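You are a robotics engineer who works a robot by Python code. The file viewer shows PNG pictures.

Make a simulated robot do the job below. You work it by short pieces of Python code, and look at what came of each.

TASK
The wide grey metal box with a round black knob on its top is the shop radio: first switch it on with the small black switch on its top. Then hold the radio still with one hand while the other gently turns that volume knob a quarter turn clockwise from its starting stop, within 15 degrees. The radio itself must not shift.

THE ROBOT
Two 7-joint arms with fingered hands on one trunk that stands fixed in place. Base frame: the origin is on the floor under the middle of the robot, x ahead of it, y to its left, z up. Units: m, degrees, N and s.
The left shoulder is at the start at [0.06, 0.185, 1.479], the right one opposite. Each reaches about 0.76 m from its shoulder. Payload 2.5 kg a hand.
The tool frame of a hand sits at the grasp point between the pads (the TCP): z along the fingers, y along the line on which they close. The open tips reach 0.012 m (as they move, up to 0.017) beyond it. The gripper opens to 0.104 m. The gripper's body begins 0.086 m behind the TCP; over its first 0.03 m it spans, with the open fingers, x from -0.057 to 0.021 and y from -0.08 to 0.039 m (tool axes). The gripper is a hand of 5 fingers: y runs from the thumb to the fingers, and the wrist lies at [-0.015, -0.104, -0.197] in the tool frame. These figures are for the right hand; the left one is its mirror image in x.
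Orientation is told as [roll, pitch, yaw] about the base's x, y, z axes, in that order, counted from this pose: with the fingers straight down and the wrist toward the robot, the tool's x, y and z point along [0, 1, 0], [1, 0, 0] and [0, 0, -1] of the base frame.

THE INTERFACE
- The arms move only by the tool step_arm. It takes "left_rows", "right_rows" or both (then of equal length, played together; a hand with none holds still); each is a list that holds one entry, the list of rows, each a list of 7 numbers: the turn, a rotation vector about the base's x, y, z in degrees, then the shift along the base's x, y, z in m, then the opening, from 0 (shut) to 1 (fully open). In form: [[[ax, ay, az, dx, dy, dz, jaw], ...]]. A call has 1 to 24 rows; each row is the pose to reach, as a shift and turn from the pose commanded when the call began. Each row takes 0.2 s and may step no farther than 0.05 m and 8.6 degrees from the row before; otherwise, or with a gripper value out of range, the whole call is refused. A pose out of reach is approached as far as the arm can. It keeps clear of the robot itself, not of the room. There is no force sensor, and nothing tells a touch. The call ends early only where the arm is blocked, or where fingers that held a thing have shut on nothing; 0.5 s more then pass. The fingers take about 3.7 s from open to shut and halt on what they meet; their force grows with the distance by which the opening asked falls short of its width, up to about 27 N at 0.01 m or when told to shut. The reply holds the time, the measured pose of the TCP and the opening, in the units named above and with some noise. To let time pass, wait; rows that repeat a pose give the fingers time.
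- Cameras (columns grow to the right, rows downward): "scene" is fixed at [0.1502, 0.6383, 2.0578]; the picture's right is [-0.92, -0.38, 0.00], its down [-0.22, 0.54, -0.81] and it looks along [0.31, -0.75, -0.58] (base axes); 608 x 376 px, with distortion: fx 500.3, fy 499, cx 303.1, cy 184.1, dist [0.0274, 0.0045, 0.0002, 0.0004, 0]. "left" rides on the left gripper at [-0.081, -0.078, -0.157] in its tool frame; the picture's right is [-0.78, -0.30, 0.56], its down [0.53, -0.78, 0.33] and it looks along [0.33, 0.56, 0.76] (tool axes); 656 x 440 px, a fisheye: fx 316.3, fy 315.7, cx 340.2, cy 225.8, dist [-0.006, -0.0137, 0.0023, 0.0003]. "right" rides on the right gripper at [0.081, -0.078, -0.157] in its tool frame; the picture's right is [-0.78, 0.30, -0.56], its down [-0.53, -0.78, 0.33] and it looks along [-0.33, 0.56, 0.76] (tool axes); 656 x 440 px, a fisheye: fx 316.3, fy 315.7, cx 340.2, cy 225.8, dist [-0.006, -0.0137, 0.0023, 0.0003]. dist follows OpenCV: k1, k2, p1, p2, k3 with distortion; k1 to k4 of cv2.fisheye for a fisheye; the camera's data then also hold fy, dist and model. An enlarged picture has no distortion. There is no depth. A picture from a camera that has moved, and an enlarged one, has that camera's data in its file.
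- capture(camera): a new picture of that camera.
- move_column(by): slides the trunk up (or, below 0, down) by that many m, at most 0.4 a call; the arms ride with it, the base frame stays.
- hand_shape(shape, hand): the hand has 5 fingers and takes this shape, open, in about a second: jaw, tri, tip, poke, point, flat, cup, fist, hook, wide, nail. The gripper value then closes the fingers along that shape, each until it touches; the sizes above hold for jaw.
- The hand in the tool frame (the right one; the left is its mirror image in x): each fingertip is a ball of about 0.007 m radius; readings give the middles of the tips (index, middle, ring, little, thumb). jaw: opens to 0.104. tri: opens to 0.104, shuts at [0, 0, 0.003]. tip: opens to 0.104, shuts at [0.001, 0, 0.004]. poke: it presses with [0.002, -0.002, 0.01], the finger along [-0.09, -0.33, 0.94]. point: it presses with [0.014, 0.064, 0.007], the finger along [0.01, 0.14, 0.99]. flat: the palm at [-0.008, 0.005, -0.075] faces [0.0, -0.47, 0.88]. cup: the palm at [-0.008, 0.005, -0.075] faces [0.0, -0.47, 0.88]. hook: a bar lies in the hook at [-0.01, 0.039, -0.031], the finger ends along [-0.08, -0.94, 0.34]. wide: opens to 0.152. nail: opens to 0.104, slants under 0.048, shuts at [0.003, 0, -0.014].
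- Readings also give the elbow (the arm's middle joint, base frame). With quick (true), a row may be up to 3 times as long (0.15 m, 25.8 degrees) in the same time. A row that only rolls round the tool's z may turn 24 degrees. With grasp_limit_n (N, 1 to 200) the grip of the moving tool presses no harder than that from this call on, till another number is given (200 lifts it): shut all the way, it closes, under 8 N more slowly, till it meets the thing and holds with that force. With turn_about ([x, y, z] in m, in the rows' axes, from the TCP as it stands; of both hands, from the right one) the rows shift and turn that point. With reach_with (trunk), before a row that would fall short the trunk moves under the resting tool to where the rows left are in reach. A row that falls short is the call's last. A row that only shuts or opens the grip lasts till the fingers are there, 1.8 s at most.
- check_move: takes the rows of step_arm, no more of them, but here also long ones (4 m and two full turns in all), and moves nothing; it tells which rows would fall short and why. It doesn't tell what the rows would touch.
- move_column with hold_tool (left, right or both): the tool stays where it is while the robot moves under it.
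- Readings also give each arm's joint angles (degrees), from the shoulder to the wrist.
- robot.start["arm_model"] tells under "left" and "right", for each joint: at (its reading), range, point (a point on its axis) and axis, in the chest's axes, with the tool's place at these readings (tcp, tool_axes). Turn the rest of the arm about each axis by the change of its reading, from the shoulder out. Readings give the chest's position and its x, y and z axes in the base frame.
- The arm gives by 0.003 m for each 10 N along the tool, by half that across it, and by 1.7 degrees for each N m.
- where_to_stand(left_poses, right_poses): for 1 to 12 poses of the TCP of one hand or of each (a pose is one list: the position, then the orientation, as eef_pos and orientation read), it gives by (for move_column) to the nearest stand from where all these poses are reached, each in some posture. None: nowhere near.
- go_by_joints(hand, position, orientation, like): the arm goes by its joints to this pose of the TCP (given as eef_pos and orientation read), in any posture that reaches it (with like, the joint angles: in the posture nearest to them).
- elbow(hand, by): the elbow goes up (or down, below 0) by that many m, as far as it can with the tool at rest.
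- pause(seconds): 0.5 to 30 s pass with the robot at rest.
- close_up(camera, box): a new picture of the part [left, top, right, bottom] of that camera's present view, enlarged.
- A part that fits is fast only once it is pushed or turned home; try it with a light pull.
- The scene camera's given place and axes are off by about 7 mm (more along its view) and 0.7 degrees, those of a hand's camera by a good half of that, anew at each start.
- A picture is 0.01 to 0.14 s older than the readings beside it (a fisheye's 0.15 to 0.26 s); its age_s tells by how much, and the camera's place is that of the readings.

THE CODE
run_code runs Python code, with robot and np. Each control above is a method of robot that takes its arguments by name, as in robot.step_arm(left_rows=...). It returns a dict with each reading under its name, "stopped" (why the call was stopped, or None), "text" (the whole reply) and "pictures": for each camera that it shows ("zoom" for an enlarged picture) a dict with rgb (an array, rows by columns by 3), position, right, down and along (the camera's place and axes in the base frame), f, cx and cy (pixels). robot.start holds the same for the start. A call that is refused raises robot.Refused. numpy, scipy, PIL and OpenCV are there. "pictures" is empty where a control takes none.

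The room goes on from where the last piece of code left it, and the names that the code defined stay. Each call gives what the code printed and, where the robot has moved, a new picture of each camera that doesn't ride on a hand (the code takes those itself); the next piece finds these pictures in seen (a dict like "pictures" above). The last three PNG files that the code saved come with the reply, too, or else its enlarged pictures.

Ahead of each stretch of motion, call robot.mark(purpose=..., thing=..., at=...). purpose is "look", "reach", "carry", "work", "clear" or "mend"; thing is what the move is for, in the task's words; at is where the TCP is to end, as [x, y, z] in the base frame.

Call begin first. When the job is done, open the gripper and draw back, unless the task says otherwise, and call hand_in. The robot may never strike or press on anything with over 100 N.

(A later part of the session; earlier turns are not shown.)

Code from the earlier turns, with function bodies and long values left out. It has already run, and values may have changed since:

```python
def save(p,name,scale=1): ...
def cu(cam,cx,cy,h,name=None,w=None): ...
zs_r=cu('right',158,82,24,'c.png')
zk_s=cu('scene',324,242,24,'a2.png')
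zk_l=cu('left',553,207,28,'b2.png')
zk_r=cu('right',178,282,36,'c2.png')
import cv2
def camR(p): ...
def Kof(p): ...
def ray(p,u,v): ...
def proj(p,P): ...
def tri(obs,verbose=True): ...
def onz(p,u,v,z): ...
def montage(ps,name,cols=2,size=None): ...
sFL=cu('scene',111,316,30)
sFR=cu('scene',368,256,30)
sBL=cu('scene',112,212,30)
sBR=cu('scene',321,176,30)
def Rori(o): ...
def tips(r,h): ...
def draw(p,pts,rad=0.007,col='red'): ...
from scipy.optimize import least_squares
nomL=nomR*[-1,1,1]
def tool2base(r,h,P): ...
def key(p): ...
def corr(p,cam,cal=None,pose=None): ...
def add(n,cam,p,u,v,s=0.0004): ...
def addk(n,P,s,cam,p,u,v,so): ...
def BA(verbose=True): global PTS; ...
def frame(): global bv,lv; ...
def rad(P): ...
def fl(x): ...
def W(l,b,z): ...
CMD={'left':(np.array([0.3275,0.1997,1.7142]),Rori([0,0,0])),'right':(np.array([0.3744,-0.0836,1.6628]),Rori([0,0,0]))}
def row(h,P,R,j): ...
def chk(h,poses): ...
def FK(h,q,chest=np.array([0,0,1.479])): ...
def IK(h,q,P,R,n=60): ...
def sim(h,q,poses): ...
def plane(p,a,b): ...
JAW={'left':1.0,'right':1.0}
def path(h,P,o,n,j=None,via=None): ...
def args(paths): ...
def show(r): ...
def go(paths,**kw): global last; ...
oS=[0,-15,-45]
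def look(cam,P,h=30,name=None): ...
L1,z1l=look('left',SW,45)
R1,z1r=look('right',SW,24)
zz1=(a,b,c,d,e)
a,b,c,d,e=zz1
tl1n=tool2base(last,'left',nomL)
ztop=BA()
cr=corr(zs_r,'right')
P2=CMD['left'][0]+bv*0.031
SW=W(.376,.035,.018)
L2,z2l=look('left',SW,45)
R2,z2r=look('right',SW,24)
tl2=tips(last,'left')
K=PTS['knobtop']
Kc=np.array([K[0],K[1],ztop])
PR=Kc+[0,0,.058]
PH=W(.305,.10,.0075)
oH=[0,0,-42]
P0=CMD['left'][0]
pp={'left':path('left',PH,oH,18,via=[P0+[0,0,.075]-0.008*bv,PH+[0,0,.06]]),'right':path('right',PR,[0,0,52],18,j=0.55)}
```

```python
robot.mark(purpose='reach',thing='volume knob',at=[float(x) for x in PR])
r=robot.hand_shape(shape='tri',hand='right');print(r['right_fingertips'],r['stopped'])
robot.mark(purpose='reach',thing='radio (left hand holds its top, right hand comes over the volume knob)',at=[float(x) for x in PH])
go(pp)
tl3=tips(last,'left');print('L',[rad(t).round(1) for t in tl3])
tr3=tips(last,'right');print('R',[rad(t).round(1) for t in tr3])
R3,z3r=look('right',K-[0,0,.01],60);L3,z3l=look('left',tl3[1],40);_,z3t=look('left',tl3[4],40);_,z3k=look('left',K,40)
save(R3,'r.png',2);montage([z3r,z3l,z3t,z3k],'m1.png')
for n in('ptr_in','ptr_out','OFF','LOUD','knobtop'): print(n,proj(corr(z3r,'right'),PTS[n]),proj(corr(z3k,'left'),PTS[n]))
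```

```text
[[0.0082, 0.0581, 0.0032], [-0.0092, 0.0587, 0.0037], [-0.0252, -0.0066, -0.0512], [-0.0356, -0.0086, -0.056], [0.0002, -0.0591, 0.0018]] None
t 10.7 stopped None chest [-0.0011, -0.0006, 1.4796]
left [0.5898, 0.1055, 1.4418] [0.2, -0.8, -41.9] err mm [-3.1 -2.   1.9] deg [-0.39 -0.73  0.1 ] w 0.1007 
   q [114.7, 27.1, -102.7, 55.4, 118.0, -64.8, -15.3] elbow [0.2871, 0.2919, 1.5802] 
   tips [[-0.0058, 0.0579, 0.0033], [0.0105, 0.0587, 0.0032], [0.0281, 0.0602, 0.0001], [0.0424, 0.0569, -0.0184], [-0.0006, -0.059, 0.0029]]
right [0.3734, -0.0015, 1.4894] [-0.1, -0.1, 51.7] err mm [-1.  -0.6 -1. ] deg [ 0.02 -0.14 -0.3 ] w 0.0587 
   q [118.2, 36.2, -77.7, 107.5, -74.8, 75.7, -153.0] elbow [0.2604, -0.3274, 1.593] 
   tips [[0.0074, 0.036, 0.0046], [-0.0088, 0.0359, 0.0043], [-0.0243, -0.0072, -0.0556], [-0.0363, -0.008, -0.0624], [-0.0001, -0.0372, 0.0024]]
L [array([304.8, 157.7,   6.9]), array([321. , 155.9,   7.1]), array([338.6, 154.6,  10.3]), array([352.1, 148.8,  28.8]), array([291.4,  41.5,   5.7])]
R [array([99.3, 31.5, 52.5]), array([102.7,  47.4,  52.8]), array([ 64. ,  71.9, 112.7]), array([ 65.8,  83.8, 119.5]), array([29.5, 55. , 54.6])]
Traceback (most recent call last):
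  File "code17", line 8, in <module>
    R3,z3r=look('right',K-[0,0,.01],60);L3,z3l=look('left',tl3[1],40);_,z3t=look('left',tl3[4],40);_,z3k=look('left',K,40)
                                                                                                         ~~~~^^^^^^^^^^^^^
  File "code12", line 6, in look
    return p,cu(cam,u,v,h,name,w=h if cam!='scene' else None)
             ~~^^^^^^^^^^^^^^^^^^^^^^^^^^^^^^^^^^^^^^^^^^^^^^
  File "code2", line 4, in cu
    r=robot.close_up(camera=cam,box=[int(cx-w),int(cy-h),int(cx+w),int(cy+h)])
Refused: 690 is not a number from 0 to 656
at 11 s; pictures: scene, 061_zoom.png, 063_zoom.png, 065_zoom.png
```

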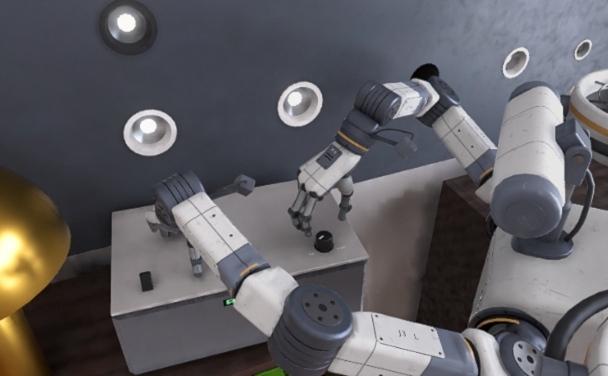

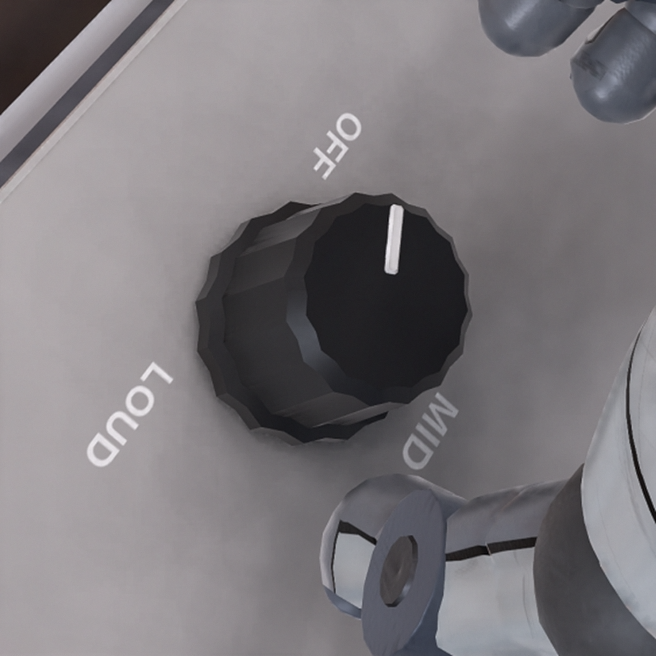

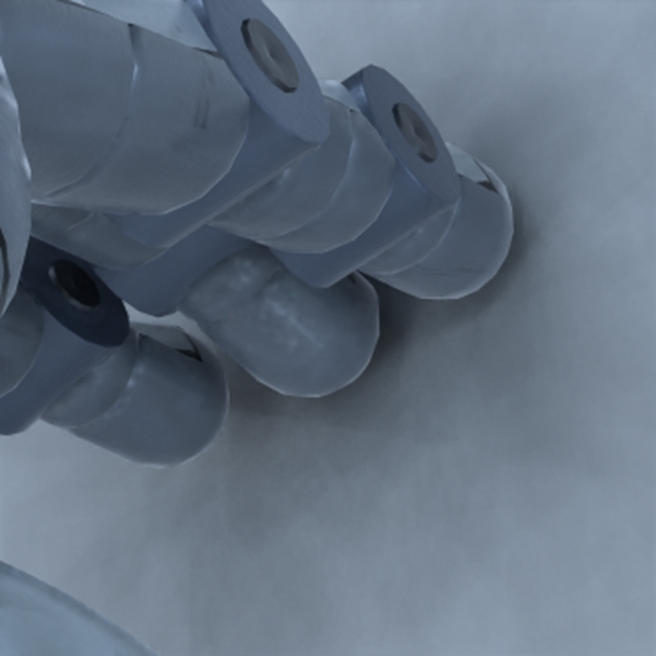

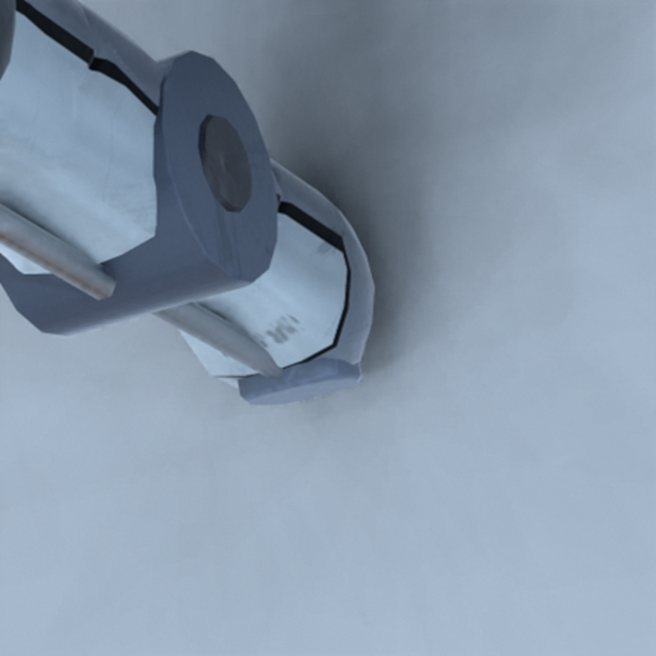

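```python
print(last['text'])
def shift_check():
    out=[]
    for nm,ref,(u,v),cc in [('FL',sFL,(111,316),(303,180)),('FR',sFR,(368,256),(300,195)),('BL',sBL,(112,212),(304,191)),('BR',sBR,(321,176),(304,187))]:
        p=cu('scene',u,v,30);out.append(p)
        g=lambda q:cv2.cvtColor(np.asarray(q['rgb']).astype(np.uint8),cv2.COLOR_RGB2GRAY)
        T=g(ref)[cc[1]-45:cc[1]+45,cc[0]-45:cc[0]+45];m=cv2.matchTemplate(g(p),T,cv2.TM_CCOEFF_NORMED);_,s,_,loc=cv2.minMaxLoc(m)
        print(nm,'shift px',loc[0]-cc[0]+45,loc[1]-cc[1]+45,'score %.3f'%s,'(1 px ~0.3 mm)')
    return out
montage(shift_check(),'m1.png')
for n in('ptr_in','ptr_out','OFF','LOUD','knobtop'): print(n,proj(corr(z3r,'right'),PTS[n]))
print(FK('left',last['left_joint angles'],np.array(last['chest position']))[0])
_,z3s=look('scene',K+[0,0,.015],36)
draw(corr(z3s,'scene'),tr3[[0,1,4]]).save('m2.png');save(R3,'r.png',2)
```

```text
t: 10.7
left_eef_pos: [0.5898, 0.1055, 1.4418]
left_orientation: [0.2, -0.8, -41.9]
left_gripper_width: 0.1007
left_shape: jaw
left_fingertips: [[-0.0058, 0.0579, 0.0033], [0.0105, 0.0587, 0.0032], [0.0281, 0.0602, 0.0001], [0.0424, 0.0569, -0.0184], [-0.0006, -0.059, 0.0029]]
left_joint angles: [114.7, 27.1, -102.7, 55.4, 118.0, -64.8, -15.3]
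left_elbow: [0.2871, 0.2919, 1.5802]
right_eef_pos: [0.3734, -0.0015, 1.4894]
right_orientation: [-0.1, -0.1, 51.7]
right_gripper_width: 0.0587
right_shape: tri
right_fingertips: [[0.0074, 0.036, 0.0046], [-0.0088, 0.0359, 0.0043], [-0.0243, -0.0072, -0.0556], [-0.0363, -0.008, -0.0624], [-0.0001, -0.0372, 0.0024]]
right_joint angles: [118.2, 36.2, -77.7, 107.5, -74.8, 75.7, -153.0]
right_elbow: [0.2604, -0.3274, 1.593]
left joints allow a turn about the tool's z of: [20.0, -100.0]
right joints allow a turn about the tool's z of: [140.0, -10.0]
trunk travel left (down, up): [-0.874, 0.066]
chest position: [-0.0011, -0.0006, 1.4796]
chest axes: [[1.0, 0.0, 0.0007], [0.0, 1.0, -0.0001], [-0.0007, 0.0001, 1.0]]
FL shift px 0 0 score 0.999 (1 px ~0.3 mm)
FR shift px 0 0 score 0.987 (1 px ~0.3 mm)
BL shift px 0 0 score 0.999 (1 px ~0.3 mm)
BR shift px 225 -139 score 0.800 (1 px ~0.3 mm)
m1.png cell 608 378
ptr_in [[379.1763 271.6155]]
ptr_out [[388.0952 207.1147]]
OFF [[327.9066 144.1471]]
LOUD [[116.7835 415.9363]]
knobtop [[380.0294 291.6424]]
[0.5907 0.1067 1.4423]
at 11 s; pictures: m1.png, m2.png, r.png
```

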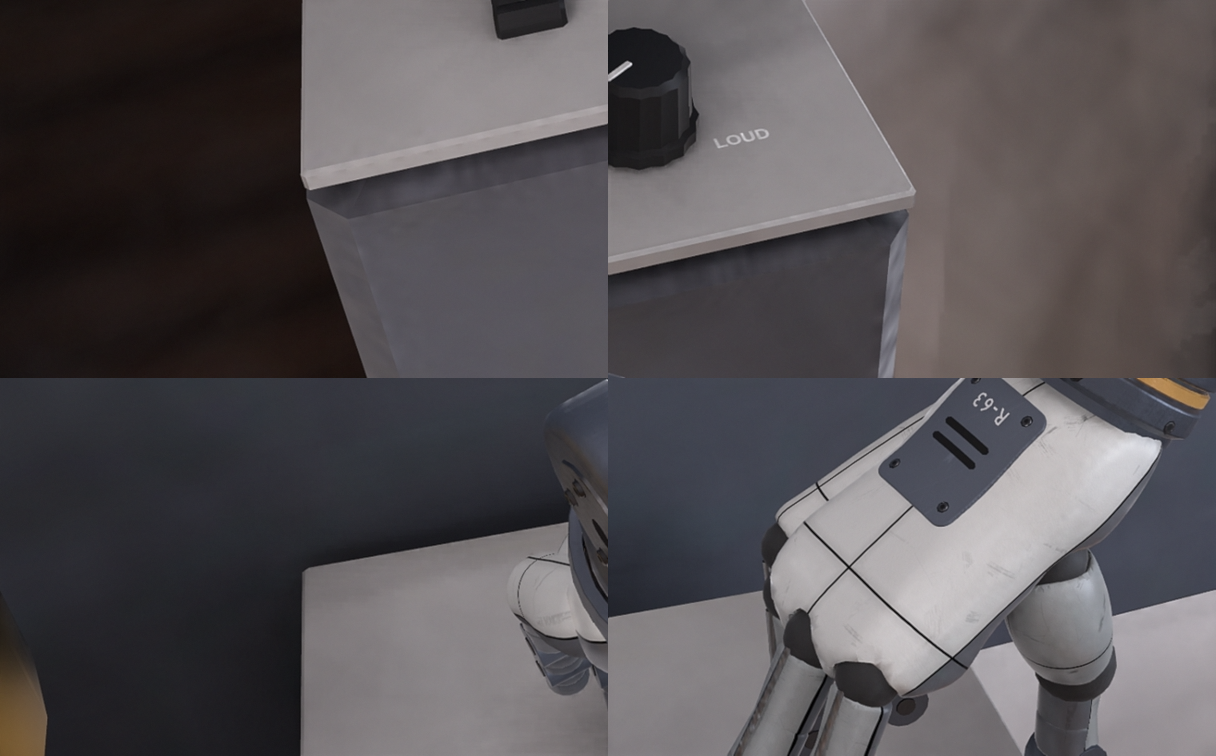

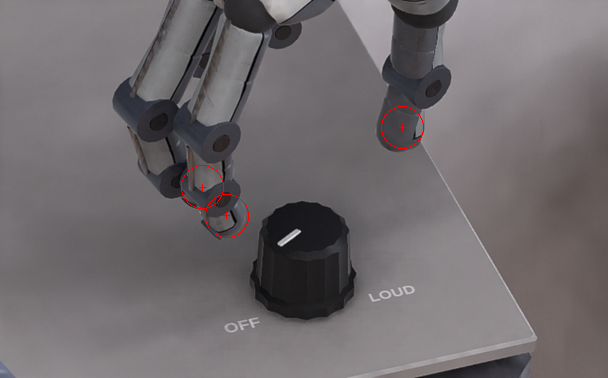

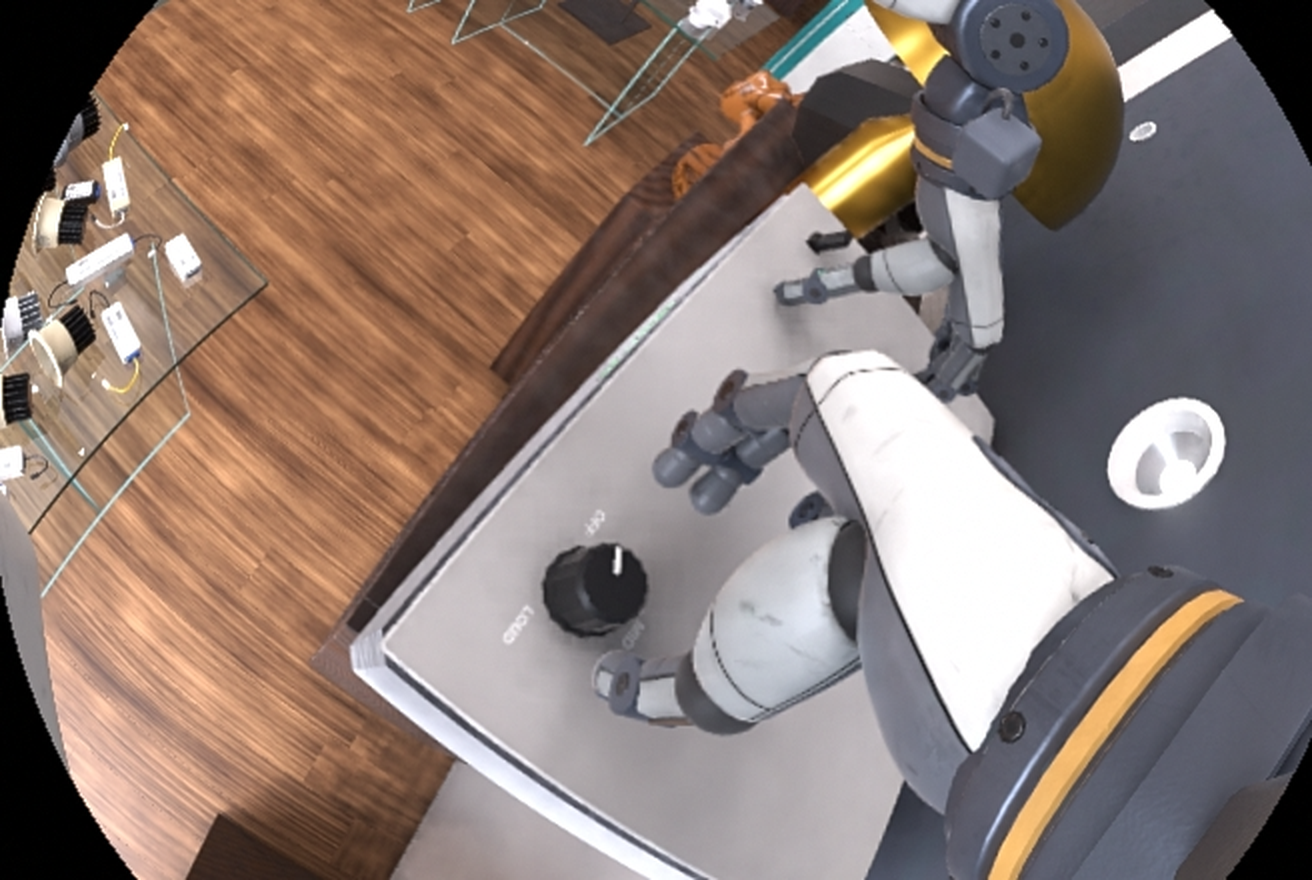

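```python
for n,u,v in[('ptr_in',391,272),('ptr_out',397,208),('OFF',337,146),('LOUD',129,415),('knobtop',387,296)]: add(n,'right',z3r,u,v,.0003)
addk('r1c',tr3[1],.0008,'right',z3r,615,80,.0007)
addk('r0c',tr3[0],.0008,'right',z3r,524,13,.0007);add('r0c','scene',z3s,224,219,.001)
addk('r4c',tr3[4],.0008,'scene',z3s,399,131,.001)
ztop=BA();frame()
c=corr(z3r,'right');zk=PTS['ptr_in'][2]
rim=[(356,193),(395,196),(430,211),(455,239),(470,272),(472,311),(463,346),(438,381),(405,401),(367,405),(331,393),(304,364),(289,326),(286,281),(297,241),(322,210)]
P=np.array([onz(c,u,v,zk-.001) for u,v in rim]);s=least_squares(lambda x:np.linalg.norm(P[:,:2]-x[:2],axis=1)-x[2],[.374,0,.015]);print('rim',s.x,np.abs(s.fun).max())
sk=[(293,202),(240,228),(211,257),(196,302),(197,347),(213,389),(245,424),(290,444),(345,440)]
P=np.array([onz(c,u,v,ztop+.001) for u,v in sk]);s2=least_squares(lambda x:np.linalg.norm(P[:,:2]-x[:2],axis=1)-x[2],[.374,0,.015]);print('skirt',s2.x,np.abs(s2.fun).max())
def pointer(p,cam,thr=170):
    c=corr(p,cam);g=np.asarray(p['rgb']).astype(float).mean(2)
    xs=np.arange(-.0135,.0135,.0001);X,Y=np.meshgrid(xs,xs);m=X**2+Y**2<.0132**2
    Pw=np.c_[X[m]+Kc[0],Y[m]+Kc[1],np.full(m.sum(),zk)];uv=proj(c,Pw)
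    ok=(uv[:,0]>0)&(uv[:,1]>0)&(uv[:,0]<g.shape[1]-1)&(uv[:,1]<g.shape[0]-1)
    val=np.zeros(len(uv));val[ok]=g[uv[ok,1].round().astype(int),uv[ok,0].round().astype(int)]
    im=np.zeros(X.shape,np.uint8);im[m]=val>thr
    n,lab,stt,_=cv2.connectedComponentsWithStats(im)
    if n<2:return None
    k=1+np.argmax(stt[1:,4]);Q=np.c_[X[lab==k],Y[lab==k]];mu=Q.mean(0);w,V=np.linalg.eigh(np.cov((Q-mu).T));d=V[:,1]*np.sign(V[:,1]@mu)
    return round(np.degrees(np.arctan2(d[1],d[0])),1),(mu*1000).round(1),(np.sqrt(12*w)*1000).round(1)
Kc=np.array([s.x[0],s.x[1],ztop])
for p,cam in[(zk_s,'scene'),(zk_l,'left'),(zk_r,'right'),(z3r,'right')]: print(cam,pointer(p,cam))
print('tips',PTS['r0c'],PTS['r1c'],PTS['r4c'],'mid',(PTS['r0c']+PTS['r1c'])/4+PTS['r4c']/2)
```

```text
cost 21.877339128111974 z 1.4329131249132445 0.0007755233562145771
scene [-1.5961  4.0009  8.5413] [0.3627 0.1108 0.3941]
left [ 1.4335  3.6232 -2.8691] [-0.434   0.2506 -0.1314]
right [ 2.3452 -2.1247 -8.9164] [-0.0751  0.0822 -0.1581]
BL [0.7943 0.0611 1.4331] [1.3311 0.9565 0.8545]
BR [ 0.4579 -0.2106  1.4329] [0.7793 0.981  0.8924]
FL [0.6288 0.2657 1.4327] [1.1644 0.6949 0.8461]
FR [ 0.2928 -0.0064  1.4328] [0.6014 0.6704 0.8802]
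LOUD [ 0.3442 -0.008   1.4331] [0.5081 0.4851 0.8185]
OFF [0.3864 0.0258 1.433 ] [0.508  0.4453 0.7248]
knobtop [ 0.3741 -0.001   1.4594] [0.6624 0.4851 1.0806]
ptr_in [0.3752 0.0021 1.4595] [0.4912 0.4437 0.6847]
ptr_out [0.3789 0.0109 1.4594] [0.4923 0.4372 0.6812]
swtop [0.6008 0.2102 1.4576] [1.1189 0.6581 0.9562]
lv [0.7775 0.6289 0.    ] 38.96900742951689 bv [ 0.6289 -0.7775  0.    ]
rim [ 0.3736 -0.0008  0.0151] 0.0005710423763064694
skirt [ 0.3744 -0.0008  0.0184] 0.00046702266385356683
scene (np.float64(69.0), array([3.5, 6.9]), array([ 2., 10.]))
left (np.float64(69.2), array([3.6, 7.5]), array([2.2, 9.9]))
right (np.float64(69.0), array([3.5, 7.4]), array([2. , 9.8]))
right (np.float64(69.0), array([3.4, 7.6]), array([2. , 9.7]))
tips [0.3903 0.0316 1.4847] [0.4028 0.0206 1.4853] [ 0.3507 -0.0304  1.4867] mid [ 0.3737 -0.0022  1.4858]
at 11 s; pictures: none, as the robot has not moved
```

```python
Kc=np.array([.3741,-.0008,ztop])
CMD['right']=(np.array([.3738,-.0015,1.4898]),CMD['right'][1])
PG=Kc+[0,0,.020]
robot.mark(purpose='reach',thing='volume knob',at=[float(x) for x in PG])
p=path('right',PG,[0,0,52],6,j=0.42)
p+=[(p[-1][0],p[-1][1],0.0)]
go({'right':p},grasp_limit_n=10)
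tl4=tips(last,'left');print('L',[rad(t).round(1) for t in tl4])
tr4=tips(last,'right');print('R',[((t-Kc)*1000).round(1) for t in tr4])
R4,z4r=look('right',K-[0,0,.005],70,'a.png');_,z4s=look('scene',K,30,'b.png')
print(pointer(z4r,'right'),pointer(z4s,'scene'))
_,z4h=look('right',(tl4[0]+tl4[4])/2,60,'c.png')
```

```text
t 13.7 stopped None chest [-0.001, -0.0004, 1.4796]
left [0.5898, 0.1059, 1.4419] [0.2, -0.9, -41.9] err mm [-3.1 -1.6  2. ] deg [-0.45 -0.8   0.1 ] w 0.1012 
   q [114.7, 27.1, -102.7, 55.5, 118.0, -64.7, -15.3] elbow [0.2885, 0.2906, 1.5794] 
   tips [[-0.0058, 0.0579, 0.0033], [0.0105, 0.0587, 0.0032], [0.0281, 0.0602, 0.0001], [0.0424, 0.0569, -0.0184], [-0.0006, -0.059, 0.0029]]
right [0.3734, 0.0001, 1.4522] [-0.2, -0.3, 52.1] err mm [-0.7  0.9 -0.7] deg [ 0.11 -0.34  0.1 ] w 0.0255 
   q [114.3, 38.1, -79.7, 113.3, -79.4, 71.8, -150.8] elbow [0.2625, -0.3353, 1.5742] 
   tips [[0.0087, 0.0193, 0.0039], [-0.0093, 0.0195, 0.0041], [-0.025, -0.0064, -0.0611], [-0.0355, -0.0068, -0.0653], [-0.0008, -0.0207, 0.0037]]
L [array([305. , 157.6,   6.6]), array([321.2, 155.8,   6.7]), array([338.8, 154.4,   9.9]), array([352.3, 148.6,  28.4]), array([291.6,  41.4,   5.2])]
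R [array([ 4.3, 21.5, 15.5]), array([18.6, 10.6, 15.3]), array([ 14.7, -19.6,  80.4]), array([ 22.7, -26.4,  84.7]), array([-12.8, -15.9,  15.5])]
(np.float64(68.9), array([1.8, 8.7]), array([0.5, 6. ])) (np.float64(69.8), array([2.5, 7.5]), array([0.4, 2.5]))
at 14 s; pictures: scene, a.png, b.png, c.png
```

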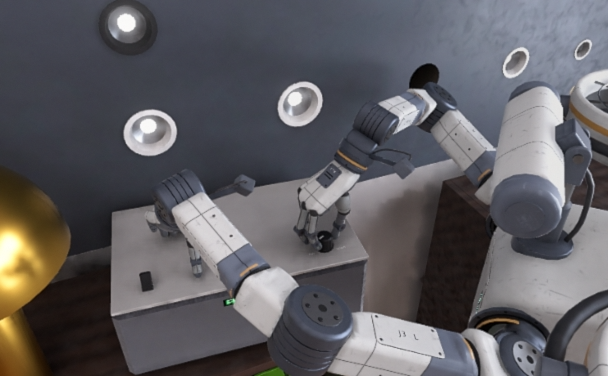

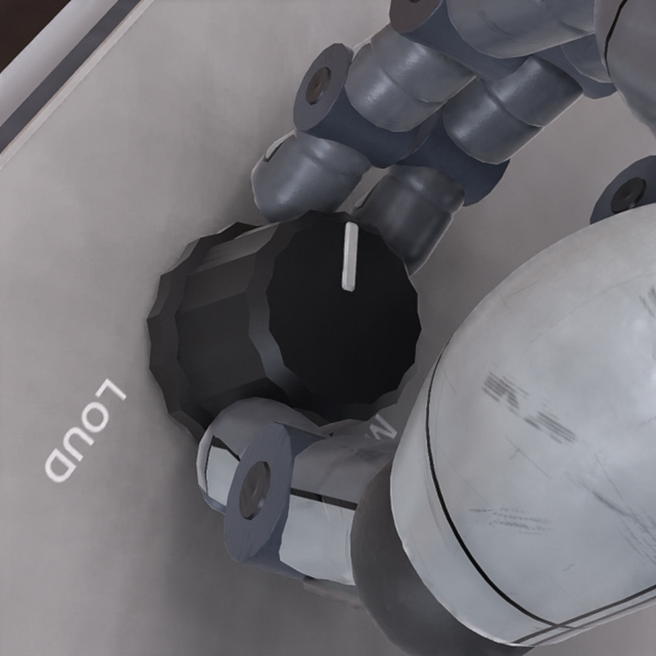

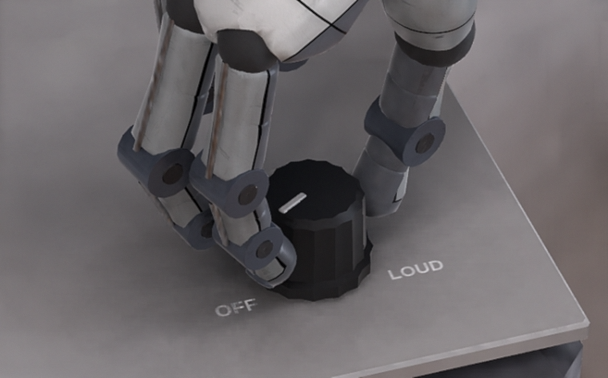

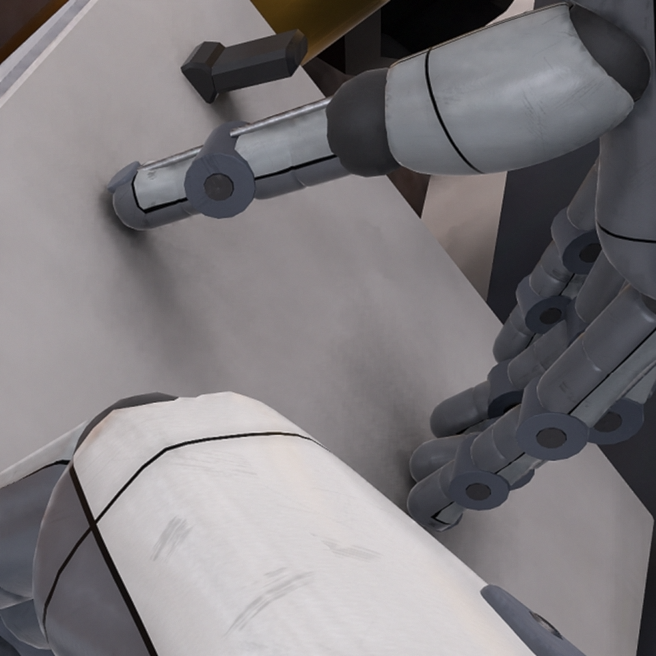

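```python
p=path('right',PG,[0,0,-38.5],22)
ck=robot.check_move(**args({'right':p}));print(ck['text'])
if 'every row is in reach' in ck['text']:
    robot.mark(purpose='work',thing='volume knob',at=[float(x) for x in PG])
    go({'right':p})
    tl5=tips(last,'left');print('L',[rad(t).round(1) for t in tl5])
    tr5=tips(last,'right');print('R',[((t-Kc)*1000).round(1) for t in tr5])
    R5,z5r=look('right',K-[0,0,.005],70,'a.png');_,z5s=look('scene',K,30,'b.png')
    print(pointer(z5r,'right',110),pointer(z5s,'scene',110))
    montage(shift_check(),'m1.png')
```

```text
every row is in reach
right fingertips at the last pose, as now bent (base frame): [[0.395, -0.005, 1.449], [0.385, -0.02, 1.449], [0.353, -0.016, 1.513], [0.347, -0.024, 1.519], [0.358, 0.012, 1.45]]
t 18.2 stopped None chest [-0.0013, -0.0007, 1.4794]
left [0.5897, 0.1057, 1.4421] [0.1, -0.9, -41.8] err mm [-3.2 -1.8  2.2] deg [-0.53 -0.74  0.2 ] w 0.101 
   q [114.7, 27.1, -102.6, 55.5, 118.0, -64.7, -15.3] elbow [0.2886, 0.2912, 1.5774] 
   tips [[-0.0058, 0.0579, 0.0033], [0.0105, 0.0587, 0.0032], [0.0281, 0.0602, 0.0001], [0.0424, 0.0569, -0.0184], [-0.0006, -0.059, 0.0029]]
right [0.3745, 0.0, 1.4534] [0.2, -0.4, -38.3] err mm [0.4 0.8 0.5] deg [-0.09 -0.44  0.2 ] w 0.0239 
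   q [137.3, 8.2, -100.0, 101.1, -75.3, 101.7, -57.6] elbow [0.2463, -0.2056, 1.6719] 
   tips [[0.0079, 0.0183, 0.0038], [-0.0093, 0.0193, 0.0035], [-0.0255, -0.0049, -0.0649], [-0.0365, -0.0057, -0.0698], [-0.0008, -0.0207, 0.0037]]
L [array([304.9, 157.7,   6.8]), array([321.1, 155.9,   6.9]), array([338.7, 154.5,  10.1]), array([352.2, 148.6,  28.6]), array([291.3,  41.5,   5.4])]
R [array([19.7, -4.3, 16.8]), array([  9.8, -18.5,  17.1]), array([-19.7, -16.1,  85.3]), array([-27.2, -24.2,  90.1]), array([-16.3,  13. ,  16.6])]
(np.float64(-22.0), array([8. , 0.3]), array([2.2, 9.8])) (np.float64(-21.8), array([ 7.5, -3.3]), array([2.1, 9.8]))
FL shift px 0 0 score 0.999 (1 px ~0.3 mm)
FR shift px 0 0 score 0.906 (1 px ~0.3 mm)
BL shift px 0 0 score 0.999 (1 px ~0.3 mm)
BR shift px 0 0 score 0.996 (1 px ~0.3 mm)
m1.png cell 608 378
at 18 s; pictures: scene, a.png, b.png, m1.png
```

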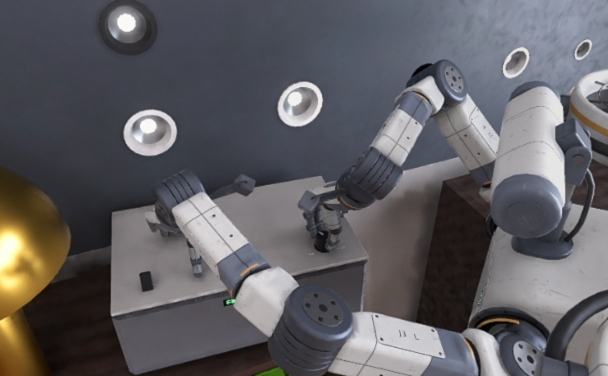

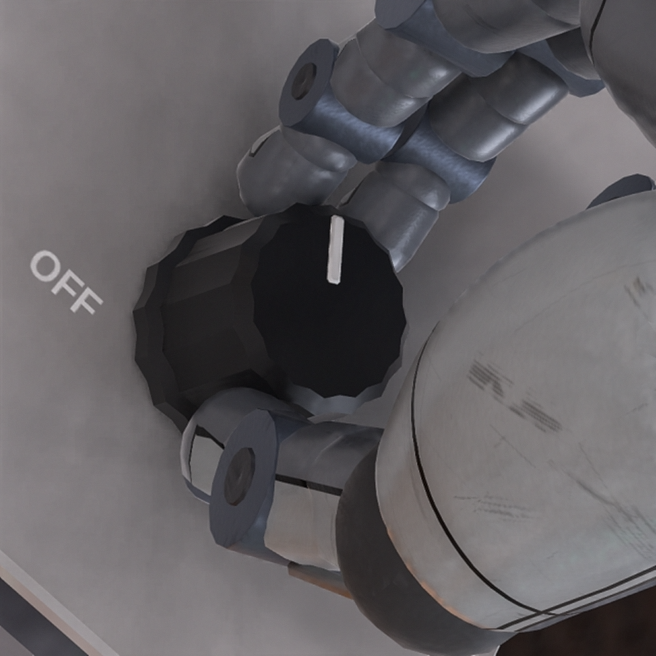

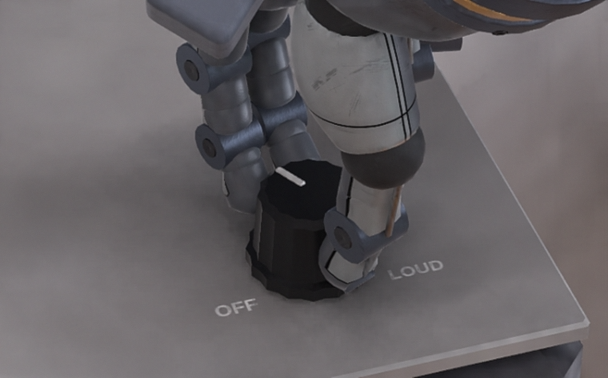

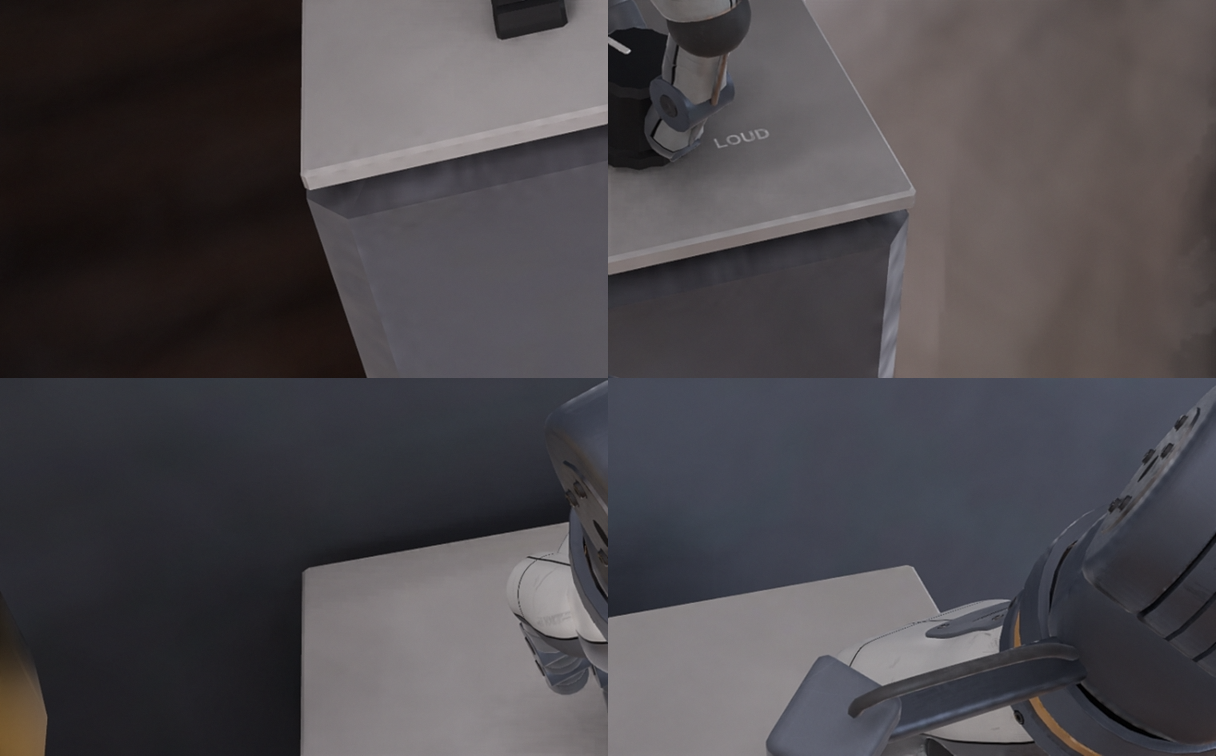

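```python
ER=PG+[0,-.03,.11];EL=PH+[-.05,.07,.12]
JAW['right']=0.55
pp={'left':path('left',EL,[0,-5,-35],10,via=[PH+[0,0,.08]]),'right':path('right',ER,[0,0,-25],10,j=1.0,via=[PG+[0,0,.08]])}
ck=robot.check_move(**args(pp));print(ck['text'])
if 'every row is in reach' in ck['text']:
    robot.mark(purpose='clear',thing='volume knob and radio',at=[float(x) for x in ER])
    go({'right':[(CMD['right'][0],CMD['right'][1],0.55)]})
    if last['right_gripper_width']>0.045:
        go(pp)
    R6,z6r=look('right',K-[0,0,.005],45);_,z6s=look('scene',K,24)
    print(pointer(z6r,'right',130),pointer(z6s,'scene',130))
    shift_check()
    L6,z6w=look('left',SW,30);_,z6d=look('scene',W(.217,0,-.028),30)
    montage([z6r,z6w,z6s,z6d],'m1.png');save(L6,'l.png',2)
```

```text
every row is in reach
left fingertips at the last pose, as now bent (base frame): [[0.587, 0.139, 1.562], [0.597, 0.152, 1.561], [0.608, 0.166, 1.565], [0.612, 0.181, 1.583], [0.495, 0.211, 1.552]]
right fingertips at the last pose, as now bent (base frame): [[0.394, -0.031, 1.559], [0.388, -0.047, 1.559], [0.359, -0.051, 1.628], [0.353, -0.062, 1.633], [0.356, -0.022, 1.56]]
t 20.3 stopped None chest [-0.0011, -0.0005, 1.4795]
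left [0.5899, 0.1056, 1.4421] [0.2, -1.1, -41.9] err mm [-3.  -1.9  2.2] deg [-0.59 -0.95  0.1 ] w 0.101 
   q [114.7, 27.1, -102.6, 55.5, 118.0, -64.7, -15.3] elbow [0.2886, 0.2912, 1.5774] 
   tips [[-0.0058, 0.0579, 0.0033], [0.0105, 0.0587, 0.0032], [0.0281, 0.0602, 0.0001], [0.0424, 0.0569, -0.0184], [-0.0002, -0.0596, 0.0021]]
right [0.3749, -0.0012, 1.4533] [0.2, -0.3, -38.3] err mm [ 0.8 -0.4  0.4] deg [-0.03 -0.36  0.2 ] w 0.0578 
   q [137.2, 8.2, -100.0, 101.2, -75.3, 101.6, -57.5] elbow [0.2472, -0.2026, 1.6737] 
   tips [[0.0092, 0.0358, 0.0046], [-0.0093, 0.0359, 0.0034], [-0.0251, -0.0078, -0.0542], [-0.0357, -0.0086, -0.062], [-0.0001, -0.0371, 0.0027]]
t 22.9 stopped None chest [0.0002, -0.0005, 1.4815]
left [0.543, 0.1771, 1.5584] [0.0, -5.0, -35.1] err mm [ 0.1 -0.4 -1.5] deg [ 0.   0.  -0.1] w 0.101 
   q [129.9, 37.6, -101.6, 59.4, 119.0, -75.8, -10.4] elbow [0.2367, 0.3347, 1.6214] 
   tips [[-0.0058, 0.0579, 0.0033], [0.0105, 0.0587, 0.0032], [0.0281, 0.0602, 0.0001], [0.0424, 0.0569, -0.0184], [-0.0002, -0.0596, 0.0021]]
right [0.3751, -0.031, 1.5629] [0.0, 0.0, -25.3] err mm [ 1.  -0.2 -0. ] deg [ 0.   0.  -0.3] w 0.1011 
   q [147.1, 16.9, -95.7, 91.8, -72.4, 104.8, -85.9] elbow [0.2033, -0.2441, 1.7007] 
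   tips [[0.0085, 0.0596, 0.0024], [-0.009, 0.0594, 0.0034], [-0.0251, -0.0078, -0.0542], [-0.0357, -0.0086, -0.062], [0.0001, -0.0588, 0.001]]
(np.float64(-21.9), array([ 7.1, -2.2]), array([2. , 9.8])) (np.float64(-22.0), array([ 7.5, -3.5]), array([2.1, 9.8]))
FL shift px 0 0 score 0.999 (1 px ~0.3 mm)
FR shift px 0 0 score 0.963 (1 px ~0.3 mm)
BL shift px 0 0 score 0.999 (1 px ~0.3 mm)
BR shift px 0 0 score 0.998 (1 px ~0.3 mm)
m1.png cell 656 656
at 23 s; pictures: scene, m1.png, l.png
```

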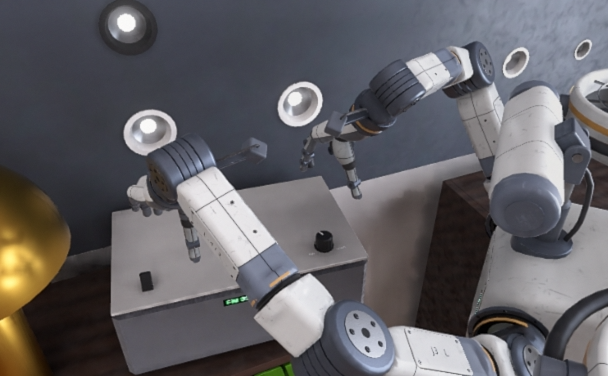

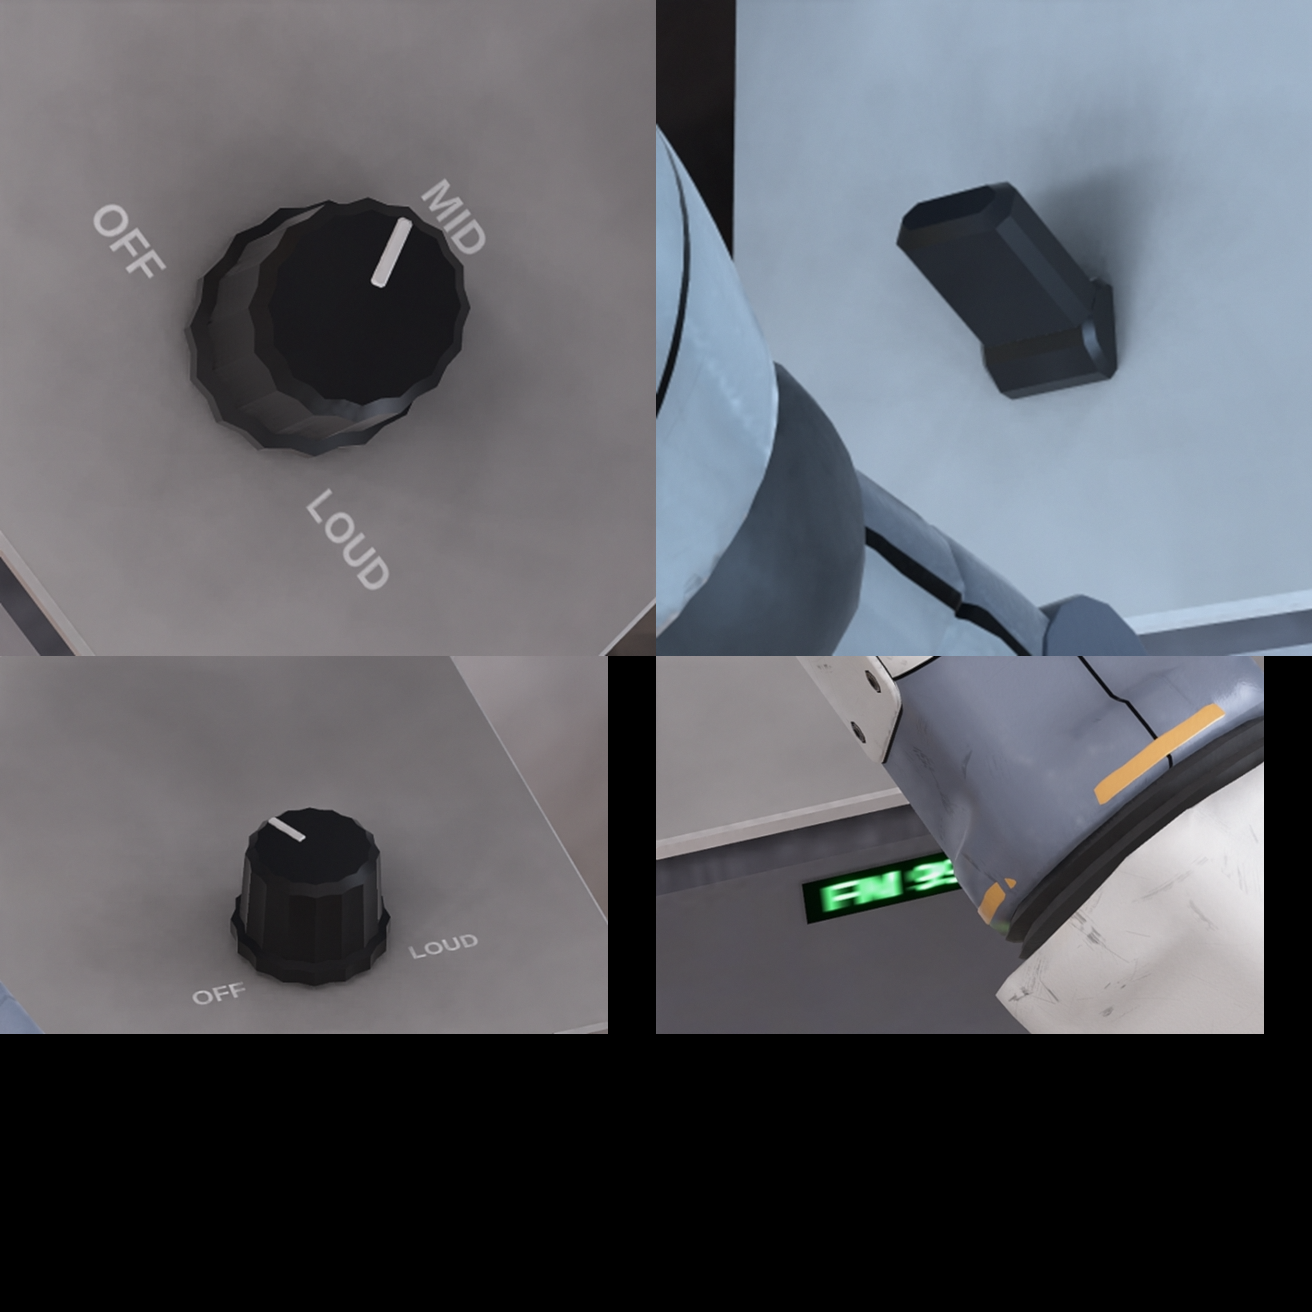

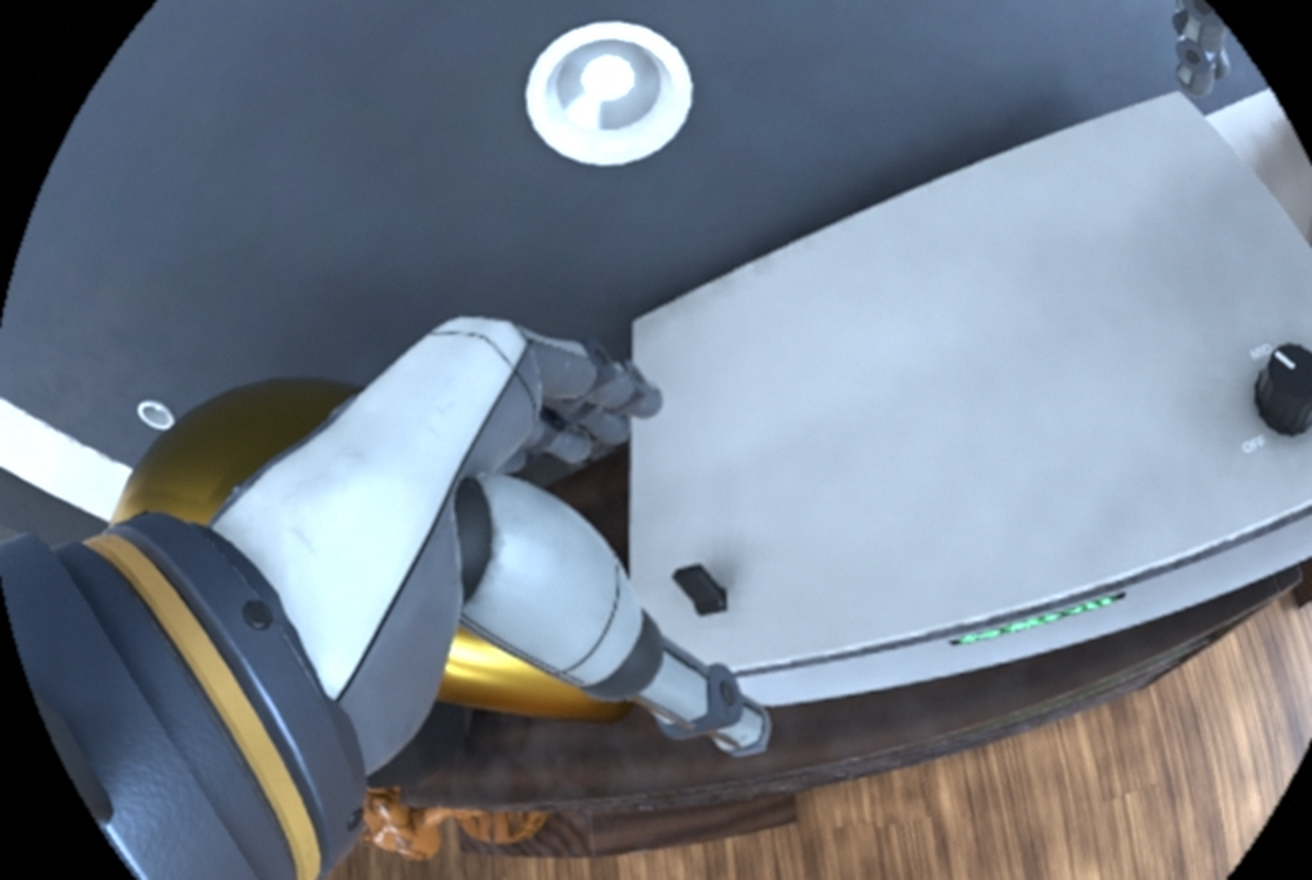

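Request:
hand_in()

```text
Handed in.
```

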